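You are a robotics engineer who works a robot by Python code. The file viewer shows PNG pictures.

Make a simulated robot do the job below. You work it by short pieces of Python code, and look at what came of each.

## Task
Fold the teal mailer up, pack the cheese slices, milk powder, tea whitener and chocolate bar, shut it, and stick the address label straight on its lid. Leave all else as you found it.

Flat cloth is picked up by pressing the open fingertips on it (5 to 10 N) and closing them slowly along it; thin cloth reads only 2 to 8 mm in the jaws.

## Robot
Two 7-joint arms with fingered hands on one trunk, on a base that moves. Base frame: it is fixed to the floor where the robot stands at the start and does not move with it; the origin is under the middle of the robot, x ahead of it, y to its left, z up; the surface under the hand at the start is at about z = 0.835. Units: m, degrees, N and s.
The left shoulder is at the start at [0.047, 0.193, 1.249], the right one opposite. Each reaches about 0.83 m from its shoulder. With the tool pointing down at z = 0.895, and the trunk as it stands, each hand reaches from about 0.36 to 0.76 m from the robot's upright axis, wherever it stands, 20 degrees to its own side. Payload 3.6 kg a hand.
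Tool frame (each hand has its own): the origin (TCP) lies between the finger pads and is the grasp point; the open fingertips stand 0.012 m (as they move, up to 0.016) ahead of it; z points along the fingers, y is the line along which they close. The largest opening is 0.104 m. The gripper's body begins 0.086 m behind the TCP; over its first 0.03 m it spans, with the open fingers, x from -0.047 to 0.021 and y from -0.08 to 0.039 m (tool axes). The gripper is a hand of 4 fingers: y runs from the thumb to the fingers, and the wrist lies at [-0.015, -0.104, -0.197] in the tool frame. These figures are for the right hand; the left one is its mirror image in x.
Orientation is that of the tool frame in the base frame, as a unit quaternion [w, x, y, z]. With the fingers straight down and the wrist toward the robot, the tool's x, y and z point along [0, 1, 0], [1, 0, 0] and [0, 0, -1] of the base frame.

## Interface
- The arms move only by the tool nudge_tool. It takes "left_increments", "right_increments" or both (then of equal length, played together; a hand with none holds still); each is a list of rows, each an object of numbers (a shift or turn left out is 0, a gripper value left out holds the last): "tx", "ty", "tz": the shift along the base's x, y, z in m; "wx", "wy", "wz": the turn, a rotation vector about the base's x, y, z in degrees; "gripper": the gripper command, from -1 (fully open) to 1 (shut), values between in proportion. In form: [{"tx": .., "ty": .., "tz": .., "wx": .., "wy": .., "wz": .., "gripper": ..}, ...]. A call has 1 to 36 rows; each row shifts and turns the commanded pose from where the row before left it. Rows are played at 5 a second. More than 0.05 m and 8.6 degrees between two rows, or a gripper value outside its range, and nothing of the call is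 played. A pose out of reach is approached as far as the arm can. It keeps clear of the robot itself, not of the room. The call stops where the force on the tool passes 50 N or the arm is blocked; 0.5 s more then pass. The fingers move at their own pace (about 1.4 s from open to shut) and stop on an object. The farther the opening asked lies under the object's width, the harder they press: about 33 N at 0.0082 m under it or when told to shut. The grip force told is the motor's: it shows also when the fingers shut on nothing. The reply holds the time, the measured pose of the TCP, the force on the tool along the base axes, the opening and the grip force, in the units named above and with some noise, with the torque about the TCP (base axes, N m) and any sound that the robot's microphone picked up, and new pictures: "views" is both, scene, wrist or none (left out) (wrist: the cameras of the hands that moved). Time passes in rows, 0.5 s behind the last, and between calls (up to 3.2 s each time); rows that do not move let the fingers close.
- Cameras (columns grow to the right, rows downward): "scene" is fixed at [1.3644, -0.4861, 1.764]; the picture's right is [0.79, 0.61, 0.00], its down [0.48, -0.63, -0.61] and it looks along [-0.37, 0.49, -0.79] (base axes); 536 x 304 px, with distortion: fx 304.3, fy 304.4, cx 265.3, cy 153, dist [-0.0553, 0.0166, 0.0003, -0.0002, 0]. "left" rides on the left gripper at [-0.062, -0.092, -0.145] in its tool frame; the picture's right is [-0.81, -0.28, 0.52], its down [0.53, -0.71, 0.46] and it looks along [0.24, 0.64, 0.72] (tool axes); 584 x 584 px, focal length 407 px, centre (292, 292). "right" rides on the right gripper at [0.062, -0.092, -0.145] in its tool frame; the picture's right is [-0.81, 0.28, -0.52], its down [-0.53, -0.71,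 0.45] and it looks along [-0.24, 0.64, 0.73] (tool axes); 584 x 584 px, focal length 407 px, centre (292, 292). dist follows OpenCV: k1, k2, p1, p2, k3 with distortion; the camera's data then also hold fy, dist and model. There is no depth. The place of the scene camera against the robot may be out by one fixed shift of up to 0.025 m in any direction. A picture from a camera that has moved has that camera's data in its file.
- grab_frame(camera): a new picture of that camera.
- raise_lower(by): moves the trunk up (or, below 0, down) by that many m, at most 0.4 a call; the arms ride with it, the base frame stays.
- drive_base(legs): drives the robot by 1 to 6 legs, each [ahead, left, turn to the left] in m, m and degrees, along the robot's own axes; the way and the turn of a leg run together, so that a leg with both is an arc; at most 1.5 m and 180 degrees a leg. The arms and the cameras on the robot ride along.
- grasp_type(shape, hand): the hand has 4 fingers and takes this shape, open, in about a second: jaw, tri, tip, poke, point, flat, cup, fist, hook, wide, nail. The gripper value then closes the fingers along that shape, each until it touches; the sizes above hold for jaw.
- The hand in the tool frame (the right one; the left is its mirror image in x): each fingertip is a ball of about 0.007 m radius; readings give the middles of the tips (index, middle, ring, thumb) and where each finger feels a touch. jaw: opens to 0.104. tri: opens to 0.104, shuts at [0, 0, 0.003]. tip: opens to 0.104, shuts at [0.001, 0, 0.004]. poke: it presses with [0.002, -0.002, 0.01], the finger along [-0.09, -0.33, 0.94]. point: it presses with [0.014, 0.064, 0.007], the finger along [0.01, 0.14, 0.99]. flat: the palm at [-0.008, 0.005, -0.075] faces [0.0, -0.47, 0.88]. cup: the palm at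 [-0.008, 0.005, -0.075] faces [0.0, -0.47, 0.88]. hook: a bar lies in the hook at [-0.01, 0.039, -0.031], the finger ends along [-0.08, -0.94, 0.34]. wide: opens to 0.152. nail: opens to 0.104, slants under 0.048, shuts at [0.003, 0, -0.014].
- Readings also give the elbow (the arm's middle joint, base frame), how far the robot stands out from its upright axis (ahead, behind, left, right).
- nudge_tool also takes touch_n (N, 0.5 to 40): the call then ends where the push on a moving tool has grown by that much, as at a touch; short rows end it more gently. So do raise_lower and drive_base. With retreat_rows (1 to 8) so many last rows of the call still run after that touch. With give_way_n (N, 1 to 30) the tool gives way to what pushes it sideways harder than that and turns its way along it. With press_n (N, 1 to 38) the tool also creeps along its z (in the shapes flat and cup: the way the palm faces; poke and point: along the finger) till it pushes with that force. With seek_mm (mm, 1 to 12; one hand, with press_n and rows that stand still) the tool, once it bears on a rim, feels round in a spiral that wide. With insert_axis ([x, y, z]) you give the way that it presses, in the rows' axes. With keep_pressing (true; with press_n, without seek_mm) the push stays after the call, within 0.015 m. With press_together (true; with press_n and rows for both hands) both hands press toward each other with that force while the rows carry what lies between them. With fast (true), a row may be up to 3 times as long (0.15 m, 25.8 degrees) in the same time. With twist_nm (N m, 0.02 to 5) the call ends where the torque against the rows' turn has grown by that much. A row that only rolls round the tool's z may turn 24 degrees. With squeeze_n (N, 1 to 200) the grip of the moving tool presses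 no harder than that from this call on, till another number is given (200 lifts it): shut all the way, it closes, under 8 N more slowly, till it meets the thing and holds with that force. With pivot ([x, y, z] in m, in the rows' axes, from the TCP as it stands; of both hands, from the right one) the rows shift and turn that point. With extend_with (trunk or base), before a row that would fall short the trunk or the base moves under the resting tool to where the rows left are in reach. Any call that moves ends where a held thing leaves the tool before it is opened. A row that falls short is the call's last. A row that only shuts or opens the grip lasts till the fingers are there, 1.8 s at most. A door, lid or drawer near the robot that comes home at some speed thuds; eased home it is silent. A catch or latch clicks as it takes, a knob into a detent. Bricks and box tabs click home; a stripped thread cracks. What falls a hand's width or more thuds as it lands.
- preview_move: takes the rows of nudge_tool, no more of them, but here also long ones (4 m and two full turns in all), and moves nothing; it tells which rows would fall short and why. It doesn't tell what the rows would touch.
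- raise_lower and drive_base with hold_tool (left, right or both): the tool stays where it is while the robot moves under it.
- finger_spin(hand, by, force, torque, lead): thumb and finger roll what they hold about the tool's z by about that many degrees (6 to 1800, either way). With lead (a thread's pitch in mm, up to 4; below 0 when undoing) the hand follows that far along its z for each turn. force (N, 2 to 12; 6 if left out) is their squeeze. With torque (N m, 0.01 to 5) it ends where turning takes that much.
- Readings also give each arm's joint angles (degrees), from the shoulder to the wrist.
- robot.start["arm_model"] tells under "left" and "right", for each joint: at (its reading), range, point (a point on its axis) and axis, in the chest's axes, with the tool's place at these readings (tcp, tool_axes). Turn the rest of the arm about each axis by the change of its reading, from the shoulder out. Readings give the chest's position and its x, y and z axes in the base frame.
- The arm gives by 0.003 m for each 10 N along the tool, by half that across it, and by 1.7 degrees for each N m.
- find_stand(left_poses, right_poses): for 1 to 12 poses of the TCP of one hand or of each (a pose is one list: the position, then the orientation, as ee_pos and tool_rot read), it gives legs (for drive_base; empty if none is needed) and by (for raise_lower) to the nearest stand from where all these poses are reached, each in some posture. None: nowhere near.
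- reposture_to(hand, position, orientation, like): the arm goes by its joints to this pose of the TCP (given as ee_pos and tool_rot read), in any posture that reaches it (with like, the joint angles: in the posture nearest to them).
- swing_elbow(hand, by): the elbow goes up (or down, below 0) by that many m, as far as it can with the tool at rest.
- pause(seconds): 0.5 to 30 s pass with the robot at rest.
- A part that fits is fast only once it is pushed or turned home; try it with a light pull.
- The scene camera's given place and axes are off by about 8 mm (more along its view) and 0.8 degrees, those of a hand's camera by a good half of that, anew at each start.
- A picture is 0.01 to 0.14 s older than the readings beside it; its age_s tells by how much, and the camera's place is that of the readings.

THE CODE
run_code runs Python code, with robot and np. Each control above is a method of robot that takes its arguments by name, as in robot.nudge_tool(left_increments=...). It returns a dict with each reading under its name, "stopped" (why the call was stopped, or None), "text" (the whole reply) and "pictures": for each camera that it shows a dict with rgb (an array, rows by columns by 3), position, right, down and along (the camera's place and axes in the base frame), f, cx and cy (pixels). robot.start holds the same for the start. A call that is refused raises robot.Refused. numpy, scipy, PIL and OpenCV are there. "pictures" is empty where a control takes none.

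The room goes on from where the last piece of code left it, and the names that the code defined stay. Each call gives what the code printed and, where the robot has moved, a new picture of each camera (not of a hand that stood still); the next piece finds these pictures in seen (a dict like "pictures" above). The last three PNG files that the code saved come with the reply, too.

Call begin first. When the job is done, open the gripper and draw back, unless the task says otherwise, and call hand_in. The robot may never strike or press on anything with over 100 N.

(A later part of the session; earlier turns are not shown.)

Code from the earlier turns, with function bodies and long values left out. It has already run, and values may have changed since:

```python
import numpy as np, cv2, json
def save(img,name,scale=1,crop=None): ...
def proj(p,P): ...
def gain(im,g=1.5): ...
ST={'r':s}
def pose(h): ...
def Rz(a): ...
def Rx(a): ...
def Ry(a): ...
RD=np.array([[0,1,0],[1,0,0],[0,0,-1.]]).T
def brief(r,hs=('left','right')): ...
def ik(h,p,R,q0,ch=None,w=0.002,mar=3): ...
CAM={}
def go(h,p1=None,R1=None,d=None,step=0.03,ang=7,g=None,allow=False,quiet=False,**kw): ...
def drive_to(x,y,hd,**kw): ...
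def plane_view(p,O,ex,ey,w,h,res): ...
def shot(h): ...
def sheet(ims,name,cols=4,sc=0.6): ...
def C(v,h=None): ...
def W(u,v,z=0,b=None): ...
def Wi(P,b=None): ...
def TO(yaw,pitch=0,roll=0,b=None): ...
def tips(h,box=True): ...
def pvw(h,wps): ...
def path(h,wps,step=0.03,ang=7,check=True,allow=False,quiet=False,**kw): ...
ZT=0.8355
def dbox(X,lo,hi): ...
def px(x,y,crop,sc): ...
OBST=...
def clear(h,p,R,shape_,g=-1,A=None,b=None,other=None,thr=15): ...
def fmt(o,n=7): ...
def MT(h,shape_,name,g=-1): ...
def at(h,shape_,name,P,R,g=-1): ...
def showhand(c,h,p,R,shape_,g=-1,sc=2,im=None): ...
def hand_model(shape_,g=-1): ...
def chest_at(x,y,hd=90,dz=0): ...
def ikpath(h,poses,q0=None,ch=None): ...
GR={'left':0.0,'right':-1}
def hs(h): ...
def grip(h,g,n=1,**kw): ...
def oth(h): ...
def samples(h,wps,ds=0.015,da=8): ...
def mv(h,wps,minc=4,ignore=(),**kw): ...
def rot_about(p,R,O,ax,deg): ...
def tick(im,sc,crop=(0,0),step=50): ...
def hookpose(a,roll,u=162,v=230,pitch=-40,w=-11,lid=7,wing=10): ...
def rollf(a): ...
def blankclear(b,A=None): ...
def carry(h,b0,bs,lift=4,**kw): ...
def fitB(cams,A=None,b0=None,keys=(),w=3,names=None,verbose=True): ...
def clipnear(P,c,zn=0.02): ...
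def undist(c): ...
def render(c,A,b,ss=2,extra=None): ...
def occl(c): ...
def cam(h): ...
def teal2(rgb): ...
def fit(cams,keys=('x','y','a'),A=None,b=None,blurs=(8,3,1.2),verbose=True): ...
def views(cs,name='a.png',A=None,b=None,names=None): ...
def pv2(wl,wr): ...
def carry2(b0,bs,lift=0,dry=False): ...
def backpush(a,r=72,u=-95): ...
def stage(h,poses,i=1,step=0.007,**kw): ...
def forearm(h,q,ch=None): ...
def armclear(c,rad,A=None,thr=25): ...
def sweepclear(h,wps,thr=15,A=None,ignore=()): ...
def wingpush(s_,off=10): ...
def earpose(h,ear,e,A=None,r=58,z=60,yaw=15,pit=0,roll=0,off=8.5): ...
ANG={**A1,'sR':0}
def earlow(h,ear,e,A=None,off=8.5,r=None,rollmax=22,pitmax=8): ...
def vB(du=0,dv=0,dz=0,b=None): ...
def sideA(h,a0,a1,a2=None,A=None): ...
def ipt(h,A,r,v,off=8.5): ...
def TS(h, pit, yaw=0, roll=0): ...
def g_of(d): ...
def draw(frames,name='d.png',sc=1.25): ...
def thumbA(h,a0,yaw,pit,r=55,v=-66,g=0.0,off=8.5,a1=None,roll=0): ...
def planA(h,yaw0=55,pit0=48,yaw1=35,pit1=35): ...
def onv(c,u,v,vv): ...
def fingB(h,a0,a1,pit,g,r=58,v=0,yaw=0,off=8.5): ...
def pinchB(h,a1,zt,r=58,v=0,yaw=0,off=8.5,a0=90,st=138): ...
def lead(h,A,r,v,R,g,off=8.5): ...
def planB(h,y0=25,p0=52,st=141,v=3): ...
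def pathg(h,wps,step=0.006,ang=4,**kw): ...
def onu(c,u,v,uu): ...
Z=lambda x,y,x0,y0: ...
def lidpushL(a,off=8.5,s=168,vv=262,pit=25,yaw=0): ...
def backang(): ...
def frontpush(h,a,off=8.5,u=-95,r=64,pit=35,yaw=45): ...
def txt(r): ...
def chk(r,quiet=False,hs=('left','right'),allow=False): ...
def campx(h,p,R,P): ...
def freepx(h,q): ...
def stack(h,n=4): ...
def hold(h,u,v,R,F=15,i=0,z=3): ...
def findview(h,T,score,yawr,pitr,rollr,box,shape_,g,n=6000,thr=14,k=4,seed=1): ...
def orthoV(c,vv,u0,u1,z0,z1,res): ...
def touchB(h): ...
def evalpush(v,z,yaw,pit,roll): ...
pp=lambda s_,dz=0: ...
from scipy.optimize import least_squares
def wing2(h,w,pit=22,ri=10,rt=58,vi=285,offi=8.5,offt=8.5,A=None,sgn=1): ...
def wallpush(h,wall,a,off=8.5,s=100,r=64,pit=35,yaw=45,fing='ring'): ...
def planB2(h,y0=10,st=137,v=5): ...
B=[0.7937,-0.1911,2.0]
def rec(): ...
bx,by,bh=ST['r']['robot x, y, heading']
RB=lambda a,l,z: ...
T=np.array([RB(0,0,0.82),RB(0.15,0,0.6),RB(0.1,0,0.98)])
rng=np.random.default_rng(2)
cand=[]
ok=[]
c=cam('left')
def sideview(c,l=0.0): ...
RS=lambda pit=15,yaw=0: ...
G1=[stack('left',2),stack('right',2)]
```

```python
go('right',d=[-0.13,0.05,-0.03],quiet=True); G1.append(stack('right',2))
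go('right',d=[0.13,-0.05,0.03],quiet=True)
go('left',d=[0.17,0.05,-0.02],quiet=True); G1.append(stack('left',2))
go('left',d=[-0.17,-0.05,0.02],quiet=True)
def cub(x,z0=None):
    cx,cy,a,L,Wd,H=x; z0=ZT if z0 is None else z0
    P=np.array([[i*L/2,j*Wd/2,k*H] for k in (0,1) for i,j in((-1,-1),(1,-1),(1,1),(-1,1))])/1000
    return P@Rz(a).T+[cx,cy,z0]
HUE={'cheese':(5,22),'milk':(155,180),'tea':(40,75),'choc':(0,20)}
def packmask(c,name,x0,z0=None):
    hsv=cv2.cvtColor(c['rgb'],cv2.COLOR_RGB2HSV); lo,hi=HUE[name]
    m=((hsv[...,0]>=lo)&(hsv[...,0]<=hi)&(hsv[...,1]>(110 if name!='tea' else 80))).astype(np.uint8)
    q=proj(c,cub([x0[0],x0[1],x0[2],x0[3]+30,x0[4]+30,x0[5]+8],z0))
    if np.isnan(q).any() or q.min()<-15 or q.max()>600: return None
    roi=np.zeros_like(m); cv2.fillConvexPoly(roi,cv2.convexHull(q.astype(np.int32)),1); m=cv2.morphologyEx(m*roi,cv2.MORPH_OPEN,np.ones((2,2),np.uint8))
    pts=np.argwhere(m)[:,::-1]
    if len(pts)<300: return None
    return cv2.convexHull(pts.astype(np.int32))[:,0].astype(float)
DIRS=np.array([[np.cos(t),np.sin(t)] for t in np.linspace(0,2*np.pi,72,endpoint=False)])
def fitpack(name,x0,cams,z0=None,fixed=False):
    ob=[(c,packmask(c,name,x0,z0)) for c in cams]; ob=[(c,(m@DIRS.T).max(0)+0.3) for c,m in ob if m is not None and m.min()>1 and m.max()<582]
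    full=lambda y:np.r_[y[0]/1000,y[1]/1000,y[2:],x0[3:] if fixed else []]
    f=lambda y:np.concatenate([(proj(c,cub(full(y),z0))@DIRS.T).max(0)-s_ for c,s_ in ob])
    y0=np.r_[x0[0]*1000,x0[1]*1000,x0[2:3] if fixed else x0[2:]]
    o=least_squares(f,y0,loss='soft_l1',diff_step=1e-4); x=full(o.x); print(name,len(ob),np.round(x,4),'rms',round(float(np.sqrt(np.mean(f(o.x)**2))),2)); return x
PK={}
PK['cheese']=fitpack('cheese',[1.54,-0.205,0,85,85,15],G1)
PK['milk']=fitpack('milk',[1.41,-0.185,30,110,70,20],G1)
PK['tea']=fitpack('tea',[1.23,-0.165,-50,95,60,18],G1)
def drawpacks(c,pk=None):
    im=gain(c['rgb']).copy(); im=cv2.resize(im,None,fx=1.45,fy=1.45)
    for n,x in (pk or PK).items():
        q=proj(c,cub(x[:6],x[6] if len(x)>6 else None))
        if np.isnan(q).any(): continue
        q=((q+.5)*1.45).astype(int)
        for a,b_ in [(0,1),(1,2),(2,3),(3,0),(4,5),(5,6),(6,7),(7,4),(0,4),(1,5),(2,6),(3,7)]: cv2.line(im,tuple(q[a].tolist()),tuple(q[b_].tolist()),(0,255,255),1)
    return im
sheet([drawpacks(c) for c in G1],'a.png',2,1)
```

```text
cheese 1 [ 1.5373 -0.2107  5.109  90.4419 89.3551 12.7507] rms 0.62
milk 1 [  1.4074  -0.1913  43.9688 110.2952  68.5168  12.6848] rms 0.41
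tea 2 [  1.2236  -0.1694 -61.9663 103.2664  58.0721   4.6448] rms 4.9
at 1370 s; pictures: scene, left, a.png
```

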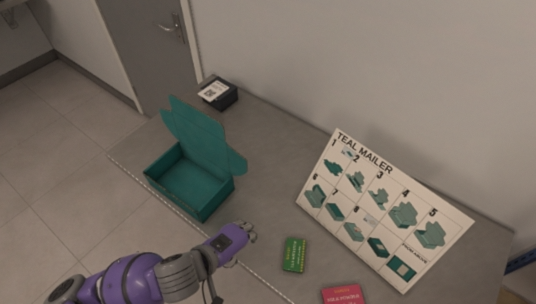

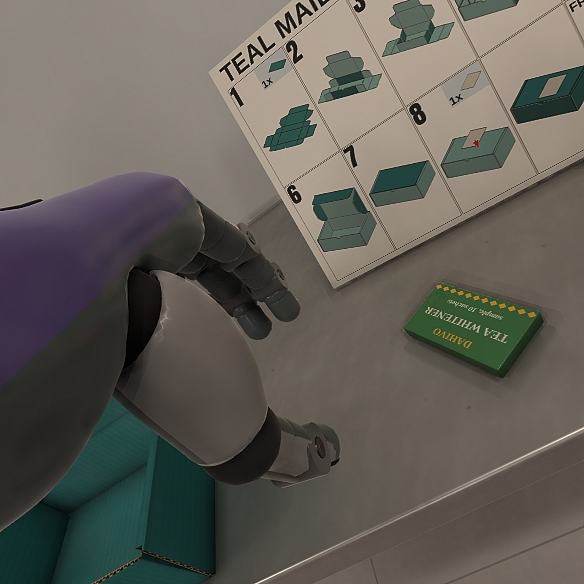

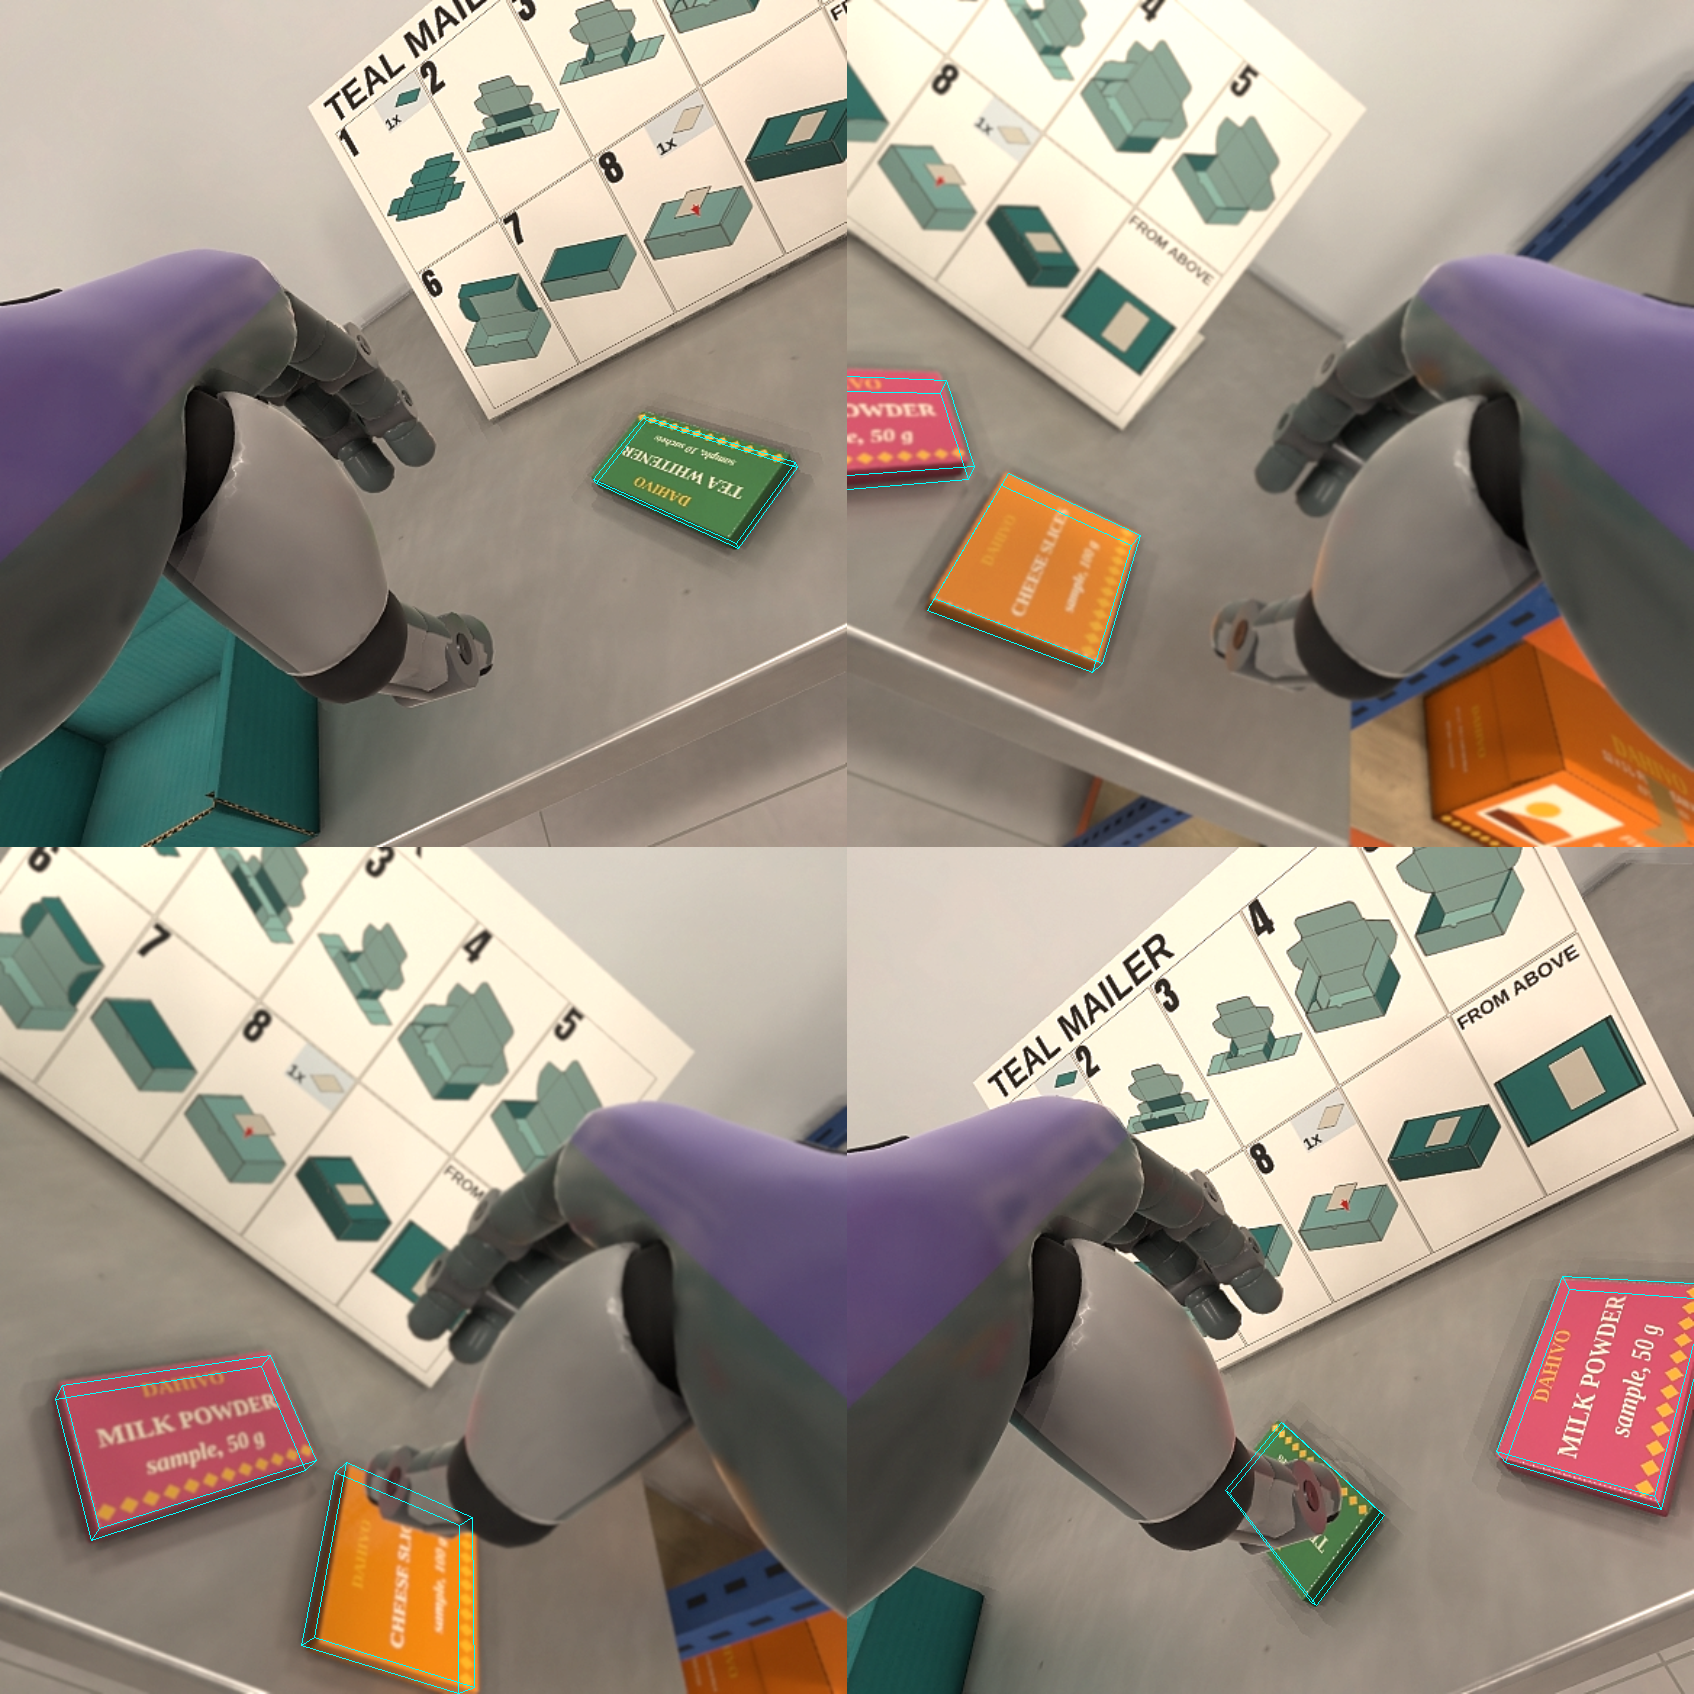

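```python
PK['tea']=fitpack('tea',[1.225,-0.168,-60,92,58,17],G1[:1])
PK['milk']=fitpack('milk',PK['milk'],G1[2:3])
def packobst(skip=()):
    for n in ('tea','milk','cheese','choc'):
        if n in skip or n not in PK: OBST.pop(n,None)
        else: P=cub(PK[n][:6],PK[n][6] if len(PK[n])>6 else None); OBST[n]=(P.min(0).tolist(),P.max(0).tolist())
packobst(['cheese'])
x=PK['cheese']; h='right'
Rg=Rz(x[2]+90)@RD
grip(h,-1,squeeze_n=12)
mv(h,[(np.array([x[0],x[1],ZT+0.12]),Rg),(np.array([x[0],x[1],ZT+0.06]),Rg)],step=0.02)
c=stack(h,2); print(ST['r']['right_fingertips'])
save(drawpacks(c),'a.png')
```

```text
tea 1 [  1.2232  -0.1723 -61.7307  98.602   58.426   10.4316] rms 0.59
milk 1 [  1.4073  -0.1921  44.19   109.3843  68.7074  13.8962] rms 0.45
right clear: 
[[0.0065, 0.0578, 0.0035], [-0.0108, 0.059, 0.0038], [-0.0276, 0.0593, 0.0007], [0.0005, -0.0591, 0.0011]]
at 1378 s; pictures: scene, right, a.png
```

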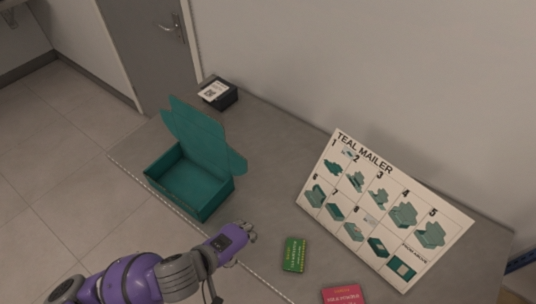

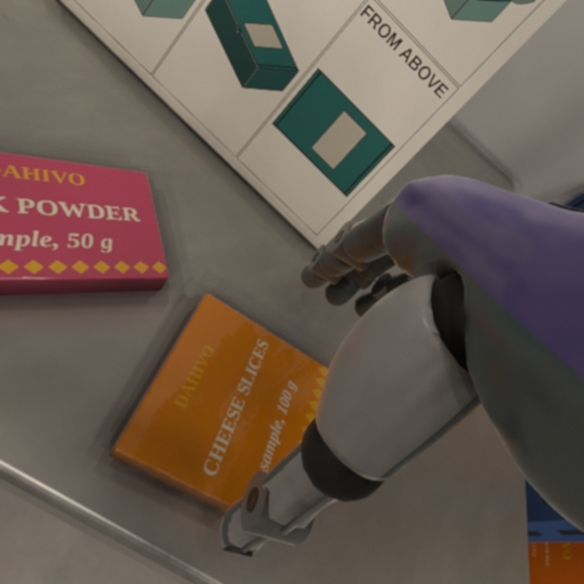

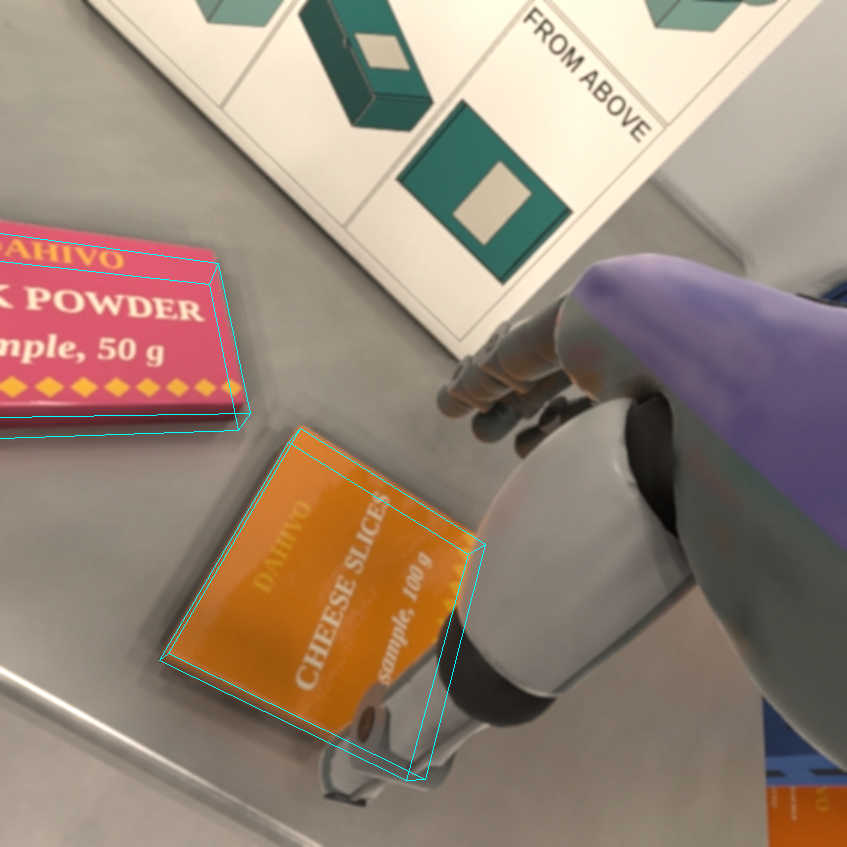

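```python
import inspect
print(B,ANG,PK)
print(pose('right'),pose('left'))
```

```text
[0.7937, -0.1911, 2.0] {'front': 87.5, 'back': 86.6, 'wR': -3.5, 'lid': 2, 'efL': 90, 'efR': 90, 'ebR': 90, 'sR': 90, 'ebL': 90, 'sL': 90, 'tL': 88, 'iL': 92, 'tR': 90, 'iR': 90} {'cheese': array([ 1.53732562, -0.21074508,  5.10895728, 90.44190563, 89.35511987,
       12.75065268]), 'milk': array([  1.40732906,  -0.19214663,  44.18995318, 109.38431215,
        68.70737627,  13.8962314 ]), 'tea': array([  1.22315914,  -0.17226164, -61.73074239,  98.60200409,
        58.42600892,  10.4315625 ])}
(array([ 1.5365, -0.2098,  0.8931]), array([[-0.9957665 , -0.09189906,  0.00190577],
       [-0.09189506,  0.9957665 ,  0.00208975],
       [-0.00208975,  0.00190577, -0.999996  ]])) (array([ 1.1401, -0.299 ,  1.029 ]), array([[-0.999996  ,  0.0022457 , -0.0017213 ],
       [ 0.0017213 ,  0.96565003,  0.25984044],
       [ 0.0022457 ,  0.25983644, -0.96565003]]))
at 1378 s; pictures: none, as the robot has not moved
```

```python
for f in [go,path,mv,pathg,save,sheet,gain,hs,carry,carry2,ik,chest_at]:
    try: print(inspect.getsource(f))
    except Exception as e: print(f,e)
print(OBST)
c=cam('right'); s=C(shot('scene'),'scene')
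save('a.png',drawpacks(c)); save('b.png',cv2.resize(s['rgb'],None,fx=3,fy=3,interpolation=cv2.INTER_CUBIC))
```

```text
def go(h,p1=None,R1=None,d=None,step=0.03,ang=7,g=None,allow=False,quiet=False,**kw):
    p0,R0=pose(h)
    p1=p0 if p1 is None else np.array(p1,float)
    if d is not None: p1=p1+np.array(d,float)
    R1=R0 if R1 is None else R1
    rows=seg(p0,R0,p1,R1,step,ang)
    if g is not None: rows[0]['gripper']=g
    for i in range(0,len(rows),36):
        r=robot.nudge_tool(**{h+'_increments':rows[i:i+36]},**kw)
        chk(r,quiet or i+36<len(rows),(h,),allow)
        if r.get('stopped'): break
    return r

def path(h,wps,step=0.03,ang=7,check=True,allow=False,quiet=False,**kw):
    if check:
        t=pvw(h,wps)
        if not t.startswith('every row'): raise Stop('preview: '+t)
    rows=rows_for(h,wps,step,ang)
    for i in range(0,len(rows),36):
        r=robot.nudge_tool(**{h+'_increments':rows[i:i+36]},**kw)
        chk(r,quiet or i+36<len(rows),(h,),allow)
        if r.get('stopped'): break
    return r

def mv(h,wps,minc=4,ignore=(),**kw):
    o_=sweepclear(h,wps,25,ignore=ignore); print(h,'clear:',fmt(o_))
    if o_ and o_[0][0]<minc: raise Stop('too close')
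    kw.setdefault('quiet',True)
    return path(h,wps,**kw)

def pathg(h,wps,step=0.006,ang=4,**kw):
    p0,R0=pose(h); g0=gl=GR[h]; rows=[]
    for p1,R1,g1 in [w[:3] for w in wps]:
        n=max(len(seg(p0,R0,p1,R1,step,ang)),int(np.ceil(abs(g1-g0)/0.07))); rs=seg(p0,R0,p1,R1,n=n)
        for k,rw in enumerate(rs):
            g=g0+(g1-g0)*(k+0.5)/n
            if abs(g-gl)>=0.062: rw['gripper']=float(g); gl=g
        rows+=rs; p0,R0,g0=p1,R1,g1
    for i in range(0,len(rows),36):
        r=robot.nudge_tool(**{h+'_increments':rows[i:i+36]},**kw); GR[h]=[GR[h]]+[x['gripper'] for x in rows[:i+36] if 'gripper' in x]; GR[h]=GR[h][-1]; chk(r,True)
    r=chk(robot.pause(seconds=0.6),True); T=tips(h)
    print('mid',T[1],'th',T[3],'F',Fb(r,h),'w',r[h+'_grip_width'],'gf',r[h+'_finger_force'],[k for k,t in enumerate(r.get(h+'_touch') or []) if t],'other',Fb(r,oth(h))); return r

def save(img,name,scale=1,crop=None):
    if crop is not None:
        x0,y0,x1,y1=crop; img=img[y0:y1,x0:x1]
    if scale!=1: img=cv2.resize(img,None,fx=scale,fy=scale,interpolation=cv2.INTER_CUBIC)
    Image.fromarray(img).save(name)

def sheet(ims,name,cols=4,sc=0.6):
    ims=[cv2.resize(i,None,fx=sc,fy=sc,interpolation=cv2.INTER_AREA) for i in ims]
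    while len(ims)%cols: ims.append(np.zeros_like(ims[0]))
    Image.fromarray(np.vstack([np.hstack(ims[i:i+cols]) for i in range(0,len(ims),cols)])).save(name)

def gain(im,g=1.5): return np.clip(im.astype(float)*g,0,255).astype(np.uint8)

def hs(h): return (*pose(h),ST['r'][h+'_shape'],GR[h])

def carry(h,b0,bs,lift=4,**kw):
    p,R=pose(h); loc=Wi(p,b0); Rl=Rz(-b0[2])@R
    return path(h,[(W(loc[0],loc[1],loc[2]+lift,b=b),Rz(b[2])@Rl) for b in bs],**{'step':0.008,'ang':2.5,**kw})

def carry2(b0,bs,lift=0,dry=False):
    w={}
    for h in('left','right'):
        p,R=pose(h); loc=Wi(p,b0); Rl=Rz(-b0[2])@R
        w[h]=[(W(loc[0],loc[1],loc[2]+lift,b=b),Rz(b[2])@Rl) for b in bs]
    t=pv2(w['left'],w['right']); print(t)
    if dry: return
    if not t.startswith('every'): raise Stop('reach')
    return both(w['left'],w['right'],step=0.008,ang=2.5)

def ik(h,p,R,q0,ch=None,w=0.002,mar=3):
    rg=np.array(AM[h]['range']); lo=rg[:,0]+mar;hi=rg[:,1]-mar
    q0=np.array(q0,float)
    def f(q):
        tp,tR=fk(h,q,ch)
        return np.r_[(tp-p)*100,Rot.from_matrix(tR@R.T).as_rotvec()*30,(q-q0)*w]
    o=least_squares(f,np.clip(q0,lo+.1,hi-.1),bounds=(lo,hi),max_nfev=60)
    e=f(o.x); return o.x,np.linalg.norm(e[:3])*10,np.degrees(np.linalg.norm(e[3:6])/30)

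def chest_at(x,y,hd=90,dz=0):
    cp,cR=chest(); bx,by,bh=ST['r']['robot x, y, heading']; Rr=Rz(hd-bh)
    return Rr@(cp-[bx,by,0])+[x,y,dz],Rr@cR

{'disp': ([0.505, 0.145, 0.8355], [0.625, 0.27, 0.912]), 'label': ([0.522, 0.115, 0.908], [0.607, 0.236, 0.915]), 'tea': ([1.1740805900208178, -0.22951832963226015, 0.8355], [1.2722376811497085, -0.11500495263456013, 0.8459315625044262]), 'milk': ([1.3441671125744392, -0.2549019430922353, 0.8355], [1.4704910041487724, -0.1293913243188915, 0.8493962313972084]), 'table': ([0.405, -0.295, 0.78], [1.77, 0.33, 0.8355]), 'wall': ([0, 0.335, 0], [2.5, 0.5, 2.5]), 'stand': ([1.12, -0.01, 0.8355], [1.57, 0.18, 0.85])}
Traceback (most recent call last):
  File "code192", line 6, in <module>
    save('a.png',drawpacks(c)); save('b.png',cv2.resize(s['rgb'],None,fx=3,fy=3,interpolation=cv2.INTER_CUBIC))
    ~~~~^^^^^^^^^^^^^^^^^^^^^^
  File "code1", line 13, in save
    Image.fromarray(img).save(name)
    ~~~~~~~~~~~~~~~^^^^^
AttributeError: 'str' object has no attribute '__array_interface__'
at 1381 s; pictures: none, as the robot has not moved
```

```python
save(drawpacks(c),'a.png'); save(s['rgb'],'b.png',3)
```

```text
at 1381 s; pictures: a.png, b.png
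```

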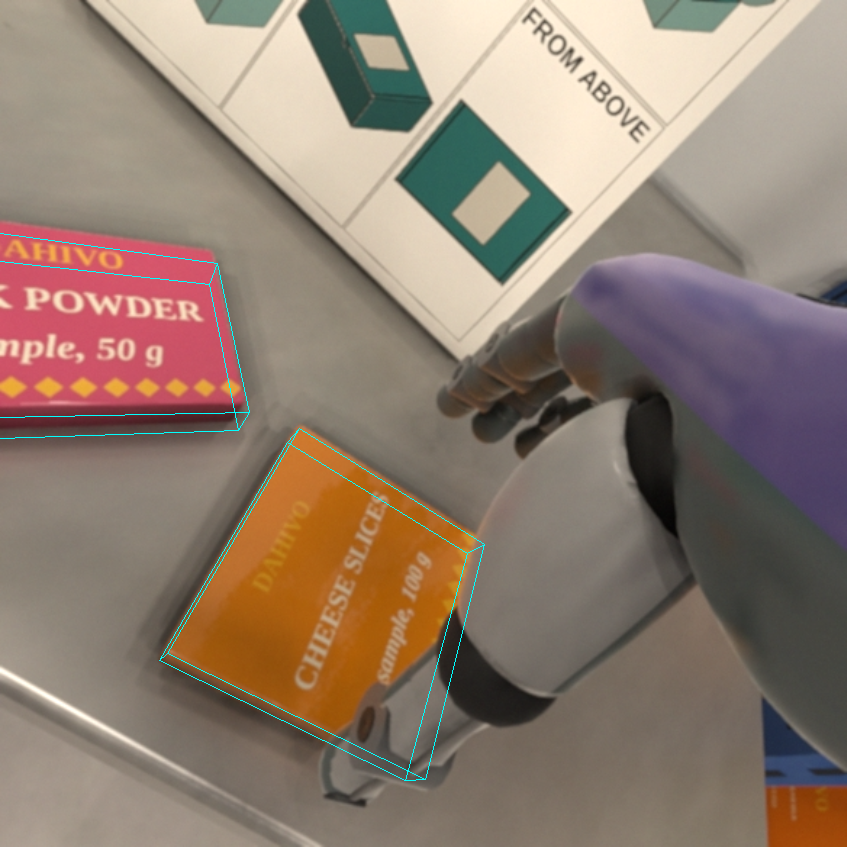

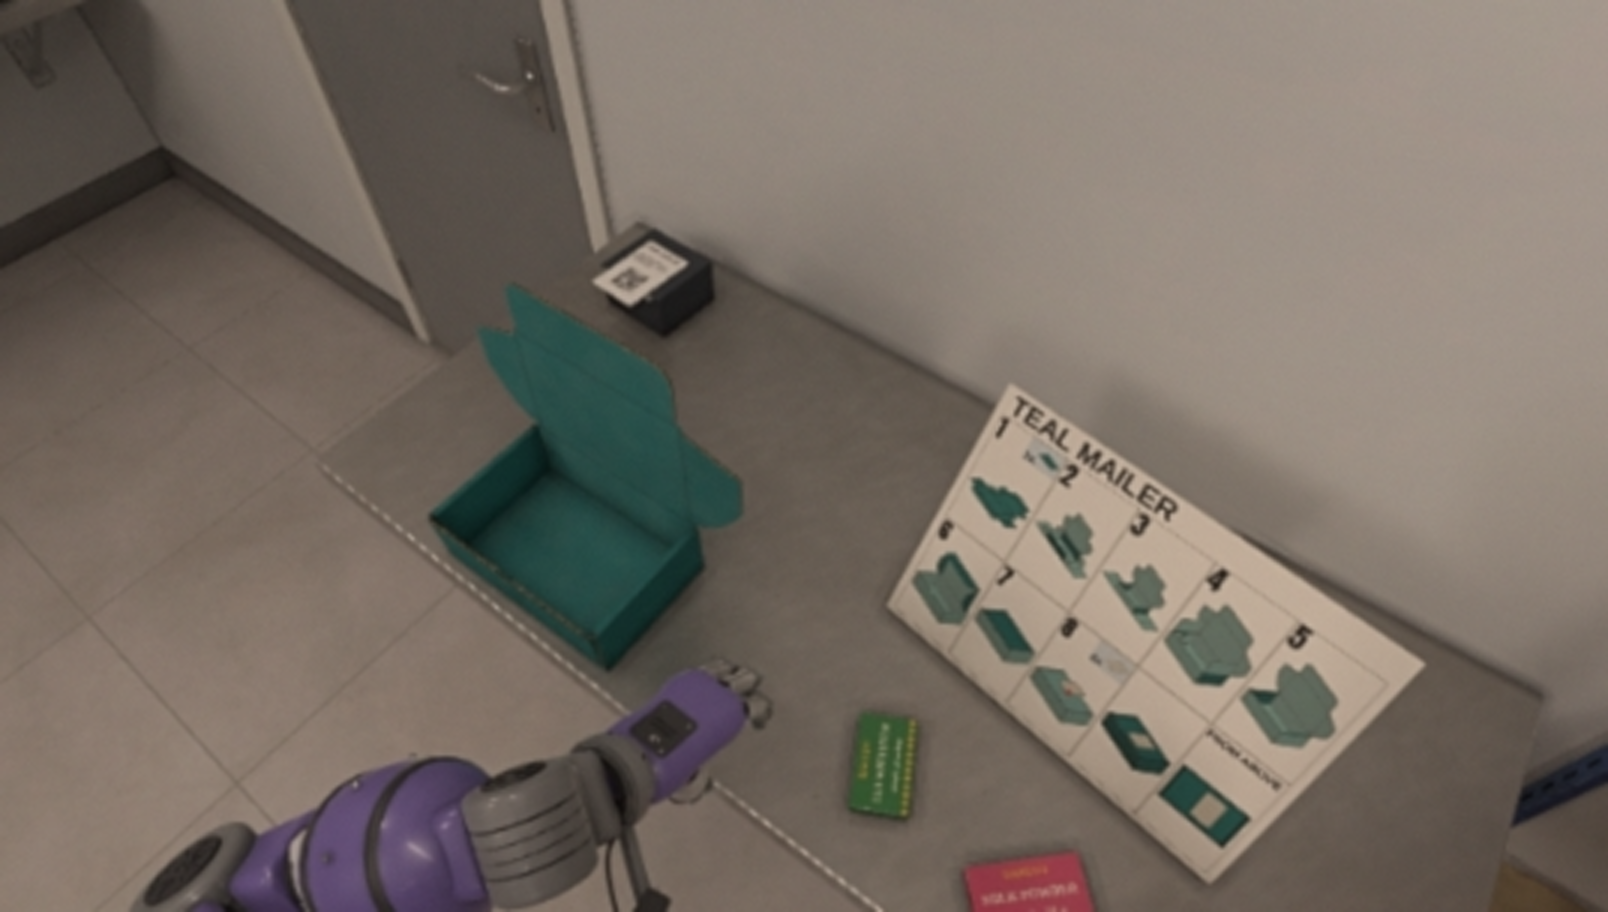

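```python
h='right'; x=PK['cheese']; Rg=Rz(x[2]+90)@RD
go(h,[x[0],x[1],ZT+0.030],Rg,step=0.01,touch_n=3)
c=cam(h); 
go(h,[x[0],x[1],ZT+0.006],Rg,step=0.002,touch_n=2,allow=True)
print(tips(h,False)-[0,0,ZT], ST['r'].get('right_touch'))
c2=cam(h); save(np.hstack([drawpacks(c),drawpacks(c2)]),'a.png')
```

```text
R p [ 1.5382 -0.212   0.8652] F [0.6, -0.2, -1.1] T [-0.07, -0.01, -0.03] w 0.0948 gf 0.0 J [42.0, 20.5, -18.3, 97.1, 17.3, -75.5, 15.8]
  > right joints allow a turn about the tool's z of: [140.0, -110.0]
  > stops so far: 1
R p [ 1.5366 -0.2101  0.8468] F [0.6, 0.5, 0.3] T [0.04, 0.0, -0.02] w 0.0948 gf 0.1 J [41.0, 19.8, -19.0, 94.6, 15.8, -72.0, 15.7]
STOPPED: stopped in row 12 (right hand): the force on the tool changed by as much as was asked; the commanded pose now lies on the row's line, as far along as the tool got
  > right_touch: [-, [-0.007, 0.0619, 0.0125], -, -]
  > right joints allow a turn about the tool's z of: [130.0, -110.0]
  > stops so far: 1
  > stopped in row 12 (right hand): the force on the tool changed by as much as was asked; the commanded pose now lies on the row's line, as far along as the tool got
[[ 1.52527088 -0.15303602  0.00802996]
 [ 1.54240906 -0.15038698  0.00773766]
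 [ 1.55912512 -0.14869032  0.01084166]
 [ 1.54106216 -0.26902855  0.00996371]] [None, [-0.007, 0.0619, 0.0125], None, None]
at 1388 s; pictures: scene, right, a.png
```

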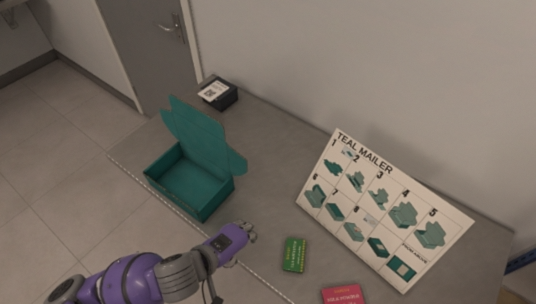

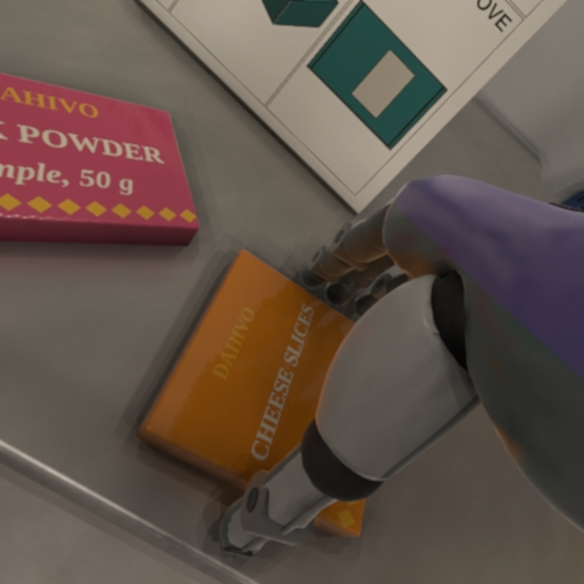

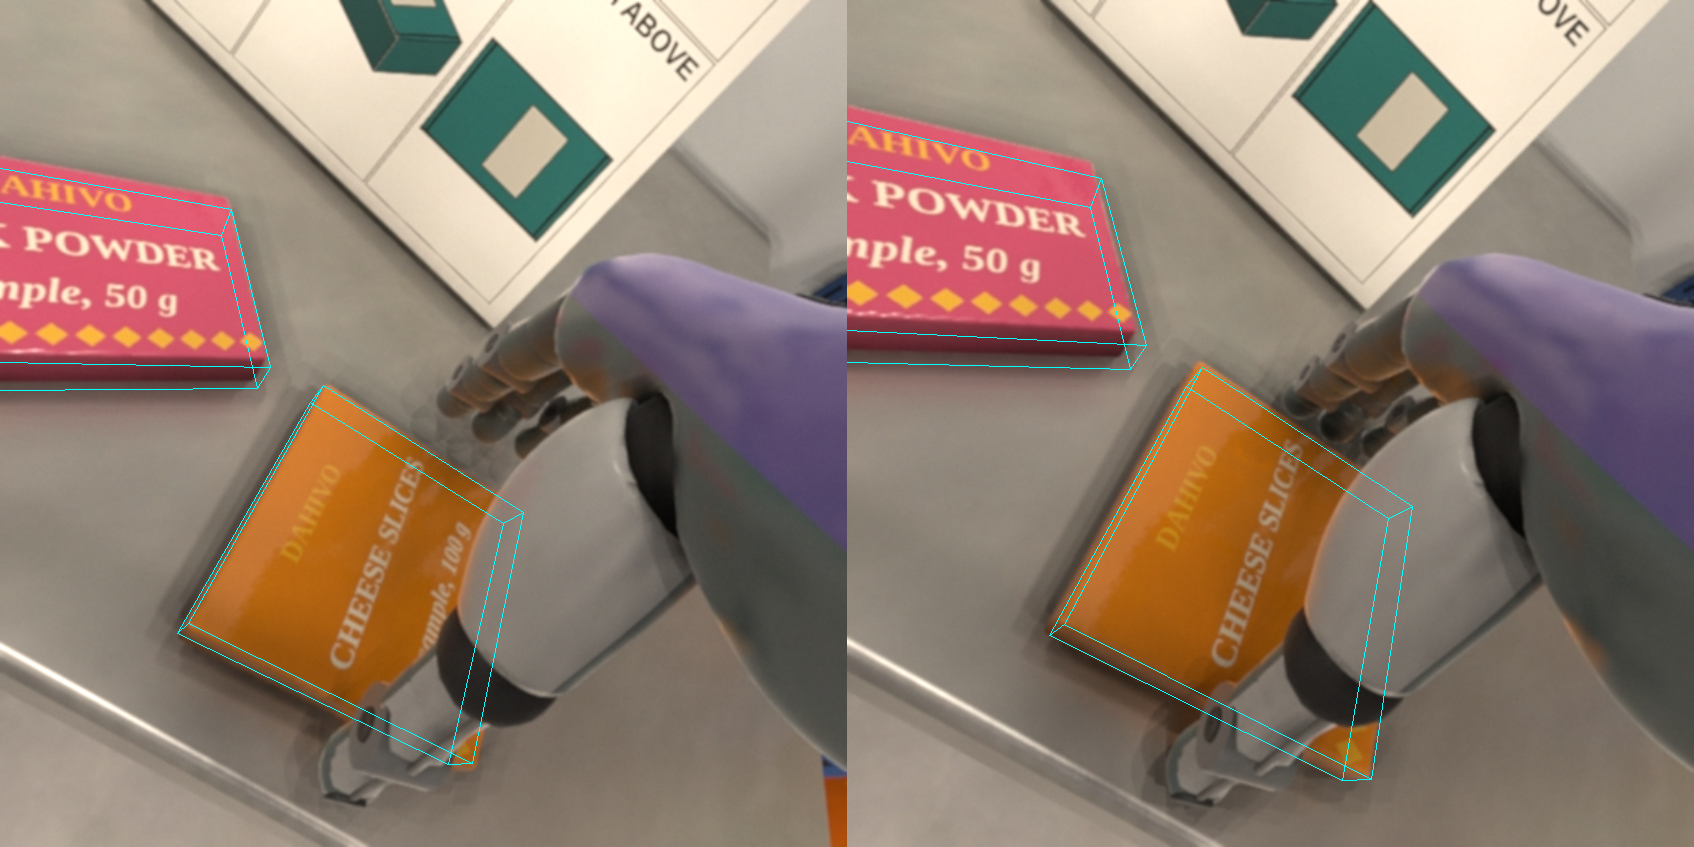

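```python
r=grip(h,1,1,squeeze_n=12); brief(r,(h,))
r=chk(robot.pause(seconds=0.8),hs=(h,)); print(tips(h,False)-[0,0,ZT])
c=cam(h)
go(h,d=[0,0,0.012],step=0.004,allow=True)
r=chk(robot.pause(seconds=0.8),hs=(h,)); 
c2=cam(h); save(np.hstack([drawpacks(c),drawpacks(c2)]),'a.png')
```

```text
R p [ 1.5367 -0.2099  0.8468] F [0.0, 0.3, 0.4] T [-0.01, 0.02, 0.02] w 0.0887 gf 10.7 J [41.1, 19.7, -19.0, 94.6, 15.8, -72.1, 15.7]
  > left_mean force: [0.08, -0.05, 0.11]
  > right_mean force: [-0.06, 0.14, 0.44]
  > right_touch: [-, [-0.01, 0.0464, 0.0065], [-0.028, 0.0445, 0.0012], [-0.0003, -0.0463, -0.0018]]
  > right joints allow a turn about the tool's z of: [130.0, -110.0]
  > stops so far: 1
R p [ 1.5367 -0.2102  0.8469] F [-1.4, 0.4, 0.1] T [-0.04, 0.0, 0.02] w 0.0875 gf 11.5 J [41.1, 19.8, -19.0, 94.6, 15.9, -72.1, 15.7]
  > left_mean force: [0.08, 0.09, 0.06]
  > right_mean force: [-0.03, -0.2, 0.59]
  > right_touch: [[0.006, 0.0448, 0.0013], [-0.0103, 0.0464, 0.0048], [-0.0269, 0.0454, 0.0], [-0.0007, -0.045, -0.0008]]
  > stops so far: 1
[[ 1.526242   -0.16119625  0.00731558]
 [ 1.54360509 -0.1588309   0.00748395]
 [ 1.55901905 -0.1582446   0.01205299]
 [ 1.54132283 -0.26158612  0.00789198]]
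R p [ 1.5375 -0.2103  0.8576] F [0.6, -0.5, -0.9] T [-0.01, -0.01, -0.01] w 0.0875 gf 12.3 J [41.7, 20.0, -18.7, 96.1, 16.2, -74.1, 15.9]
  > right_touch: [[0.0063, 0.0454, 0.0019], [-0.0111, 0.0449, 0.0041], [-0.0269, 0.0451, 0.0001], [-0.0003, -0.0455, -0.0003]]
  > right joints allow a turn about the tool's z of: [130.0, -110.0]
  > stops so far: 1
R p [ 1.5375 -0.2103  0.8573] F [0.6, -0.1, -1.2] T [-0.01, -0.01, -0.01] w 0.0866 gf 11.7 J [41.7, 20.0, -18.8, 96.1, 16.2, -74.1, 15.9]
  > left_mean force: [0.19, -0.09, 0.26]
  > right_mean force: [-0.32, 0.03, -0.89]
  > right_touch: [[0.0062, 0.0449, 0.0008], [-0.0116, 0.0441, 0.0039], [-0.0288, 0.0447, 0.0017], [0.0002, -0.0447, -0.0001]]
  > stops so far: 1
at 1393 s; pictures: scene, right, a.png
```

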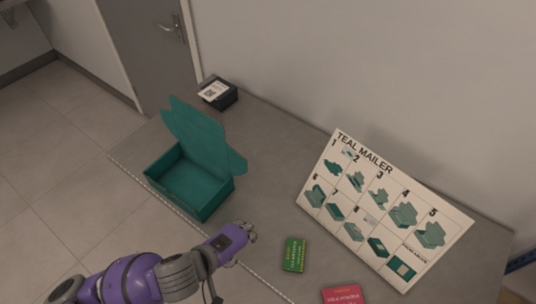

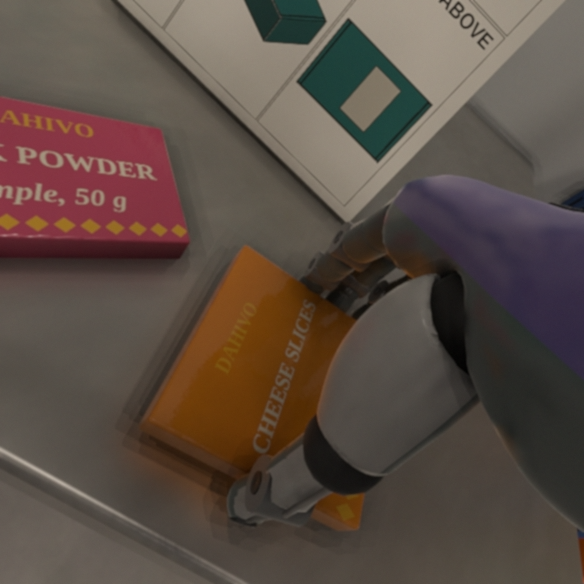

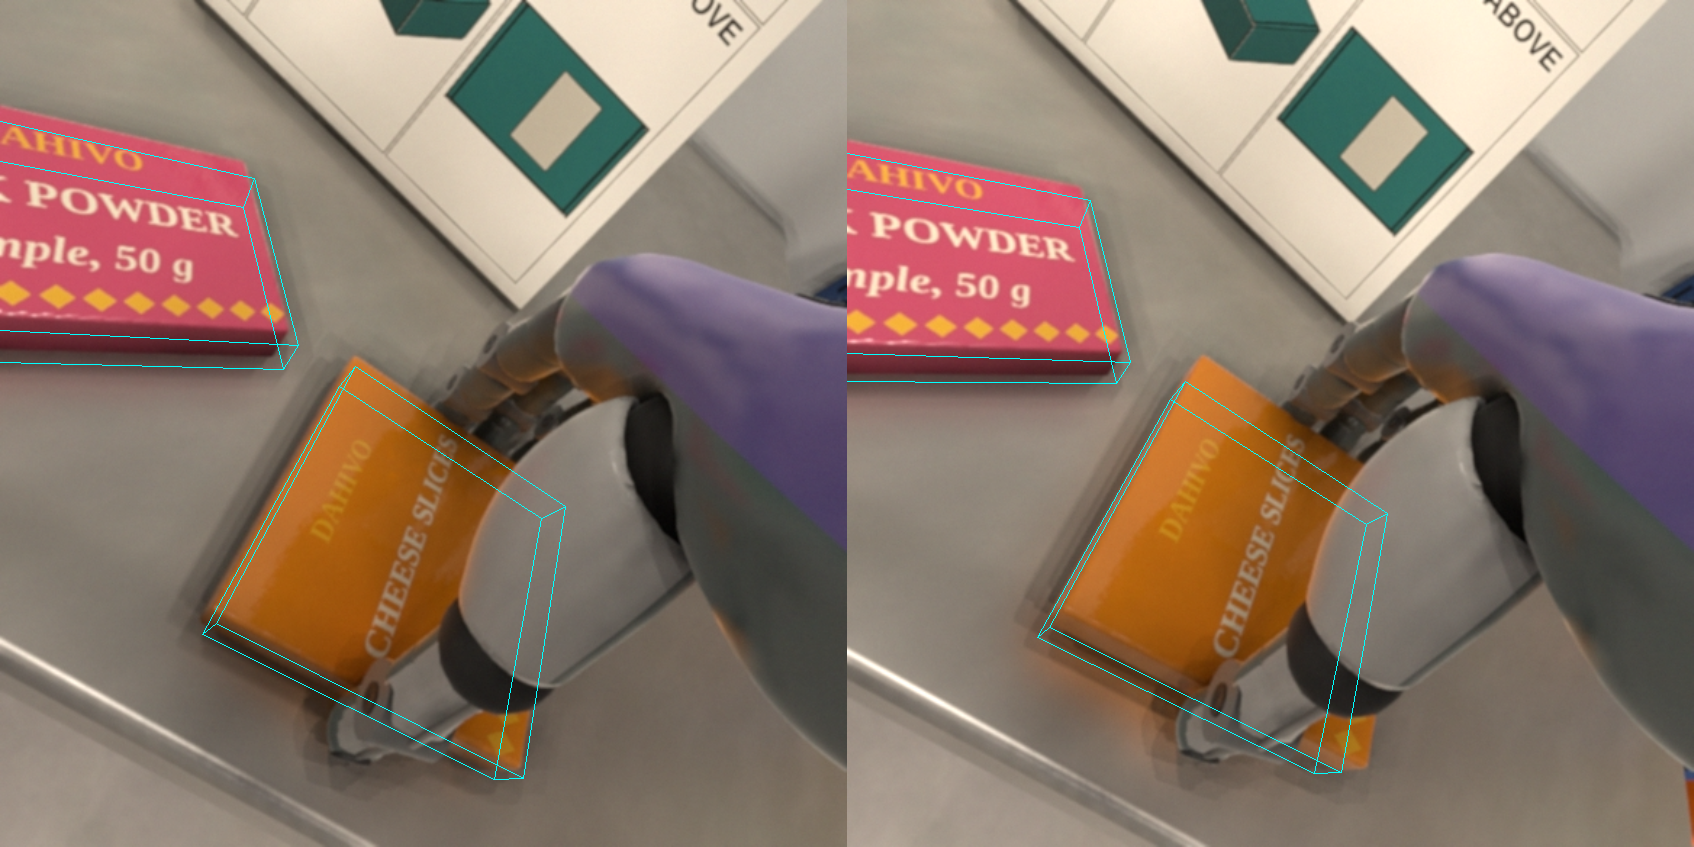

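```python
GR['right']=1
go(h,[1.537,-0.235,0.90],TO(90),step=0.012,quiet=True)
go(h,[1.537,-0.245,0.985],TO(90),step=0.015)
drive_to(0.80,-0.764,90)
brief(ST['r'])
print(Wi(pose('right')[0]),Wi(pose('left')[0]))
```

```text
R p [ 1.5378 -0.2429  0.9839] F [0.3, 0.3, -0.8] T [0.01, 0.02, 0.01] w 0.0862 gf 11.6 J [48.4, 21.3, -15.1, 114.6, 19.3, -99.4, 21.0]
  > right_touch: [[0.0059, 0.045, 0.0022], [-0.01, 0.0442, 0.0039], [-0.0277, 0.0436, 0.0007], [0.0006, -0.0448, 0.0001]]
  > right joints allow a turn about the tool's z of: [40.0, -200.0]
  > stops so far: 1
base [0.8143, -0.7594, 89.4] [0.593, 0.26, 0.496, 0.367]
L p [ 0.6048 -0.2947  1.0293] F [-0.6, 0.4, 0.5] T [0.01, 0.03, -0.04] w 0.0513 gf 0.1 J [38.0, 48.5, -17.5, 137.6, 25.2, -85.2, 43.3]
R p [ 1.0027 -0.2429  0.9843] F [-0.4, -0.7, -0.4] T [0.0, 0.0, -0.01] w 0.0887 gf 11.7 J [48.4, 21.3, -15.1, 114.7, 19.3, -99.5, 21.0]
  > right_touch: [[0.0058, 0.0435, 0.0008], [-0.0088, 0.0439, 0.0037], [-0.0278, 0.0441, 0.001], [-0.0006, -0.0457, -0.0009]]
  > stops so far: 1
[207.06488892 -59.06243965 148.8       ] [-192.40051508  -96.94437475  193.8       ]
at 1402 s; pictures: scene, right, left
```

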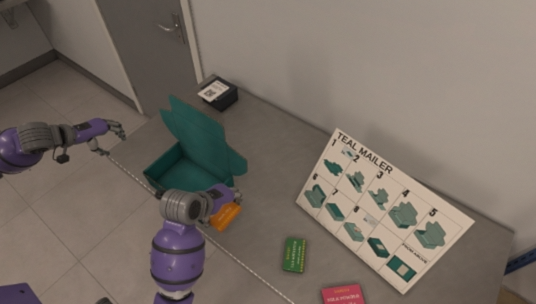

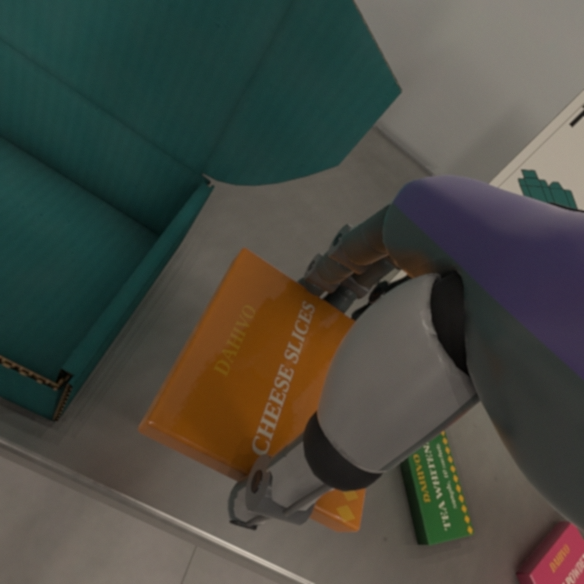

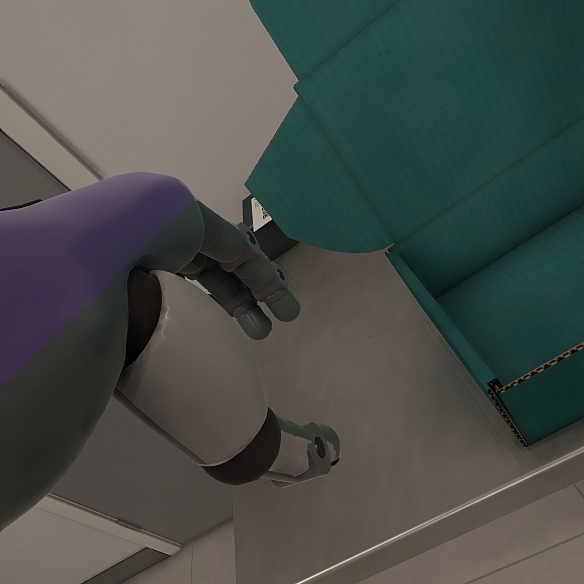

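```python
cr=stack('right',2); cl=stack('left',2)
for g in (g_of(103),g_of(112)):
  for v in (-8,-4,0):
    for z in (100,60,16): print(round(g,2),v,z,fmt(clear('right',W(58,v,z),TO(90),'jaw',g,thr=25)))
print(pvw('right',[(W(58,-4,149),TO(90)),(W(58,-4,15),TO(90))]))
```

```text
-0.71 -8 100 21:front/thumb_tip 24:front/thumb
-0.71 -8 60 16:front/thumb_tip 16:front/thumb
-0.71 -8 16 2:base/index_tip 2:base/middle_tip 3:base/thumb_tip 5:table/index_tip 5:table/middle_tip 6:table/thumb_tip 6:base/ring_tip
-0.71 -4 100 24:front/thumb_tip
-0.71 -4 60 20:front/thumb_tip 20:front/thumb
-0.71 -4 16 2:base/index_tip 2:base/middle_tip 3:base/thumb_tip 5:table/index_tip 5:table/middle_tip 6:table/thumb_tip 6:base/ring_tip
-0.71 0 100 24:lid/index 24:lid/middle 24:lid/ring
-0.71 0 60 22:back/index 22:back/middle 23:back/ring 24:lid/ring 24:front/thumb_tip 24:front/thumb 24:lid/middle
-0.71 0 16 2:base/index_tip 2:base/middle_tip 3:base/thumb_tip 5:table/index_tip 5:table/middle_tip 6:table/thumb_tip 6:base/ring_tip
-0.88 -8 100 17:front/thumb_tip 21:front/thumb
-0.88 -8 60 11:front/thumb_tip 12:front/thumb
-0.88 -8 16 2:base/index_tip 2:base/middle_tip 3:base/thumb_tip 5:table/index_tip 5:table/middle_tip 6:table/thumb_tip 6:base/ring_tip
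-0.88 -4 100 20:front/thumb_tip 24:front/thumb 24:lid/middle 24:lid/index 24:lid/ring
-0.88 -4 60 15:front/thumb_tip 16:front/thumb 23:back/middle 23:back/index 23:back/ring 24:back/index_tip 24:back/middle_tip
-0.88 -4 16 2:base/index_tip 2:base/middle_tip 3:base/thumb_tip 5:table/index_tip 5:table/middle_tip 6:table/thumb_tip 6:base/ring_tip
-0.88 0 100 20:lid/middle 20:lid/index 20:lid/ring 22:lid/index_tip 22:lid/middle_tip 22:lid/ring_tip 24:front/thumb_tip
-0.88 0 60 19:back/middle 19:back/index 19:back/ring 19:front/thumb_tip 20:front/thumb 20:back/index_tip 20:back/middle_tip
-0.88 0 16 2:base/index_tip 2:base/middle_tip 3:base/thumb_tip 5:table/index_tip 5:table/middle_tip 6:table/thumb_tip 6:base/ring_tip
every row is in reach
at 1402 s; pictures: scene
```

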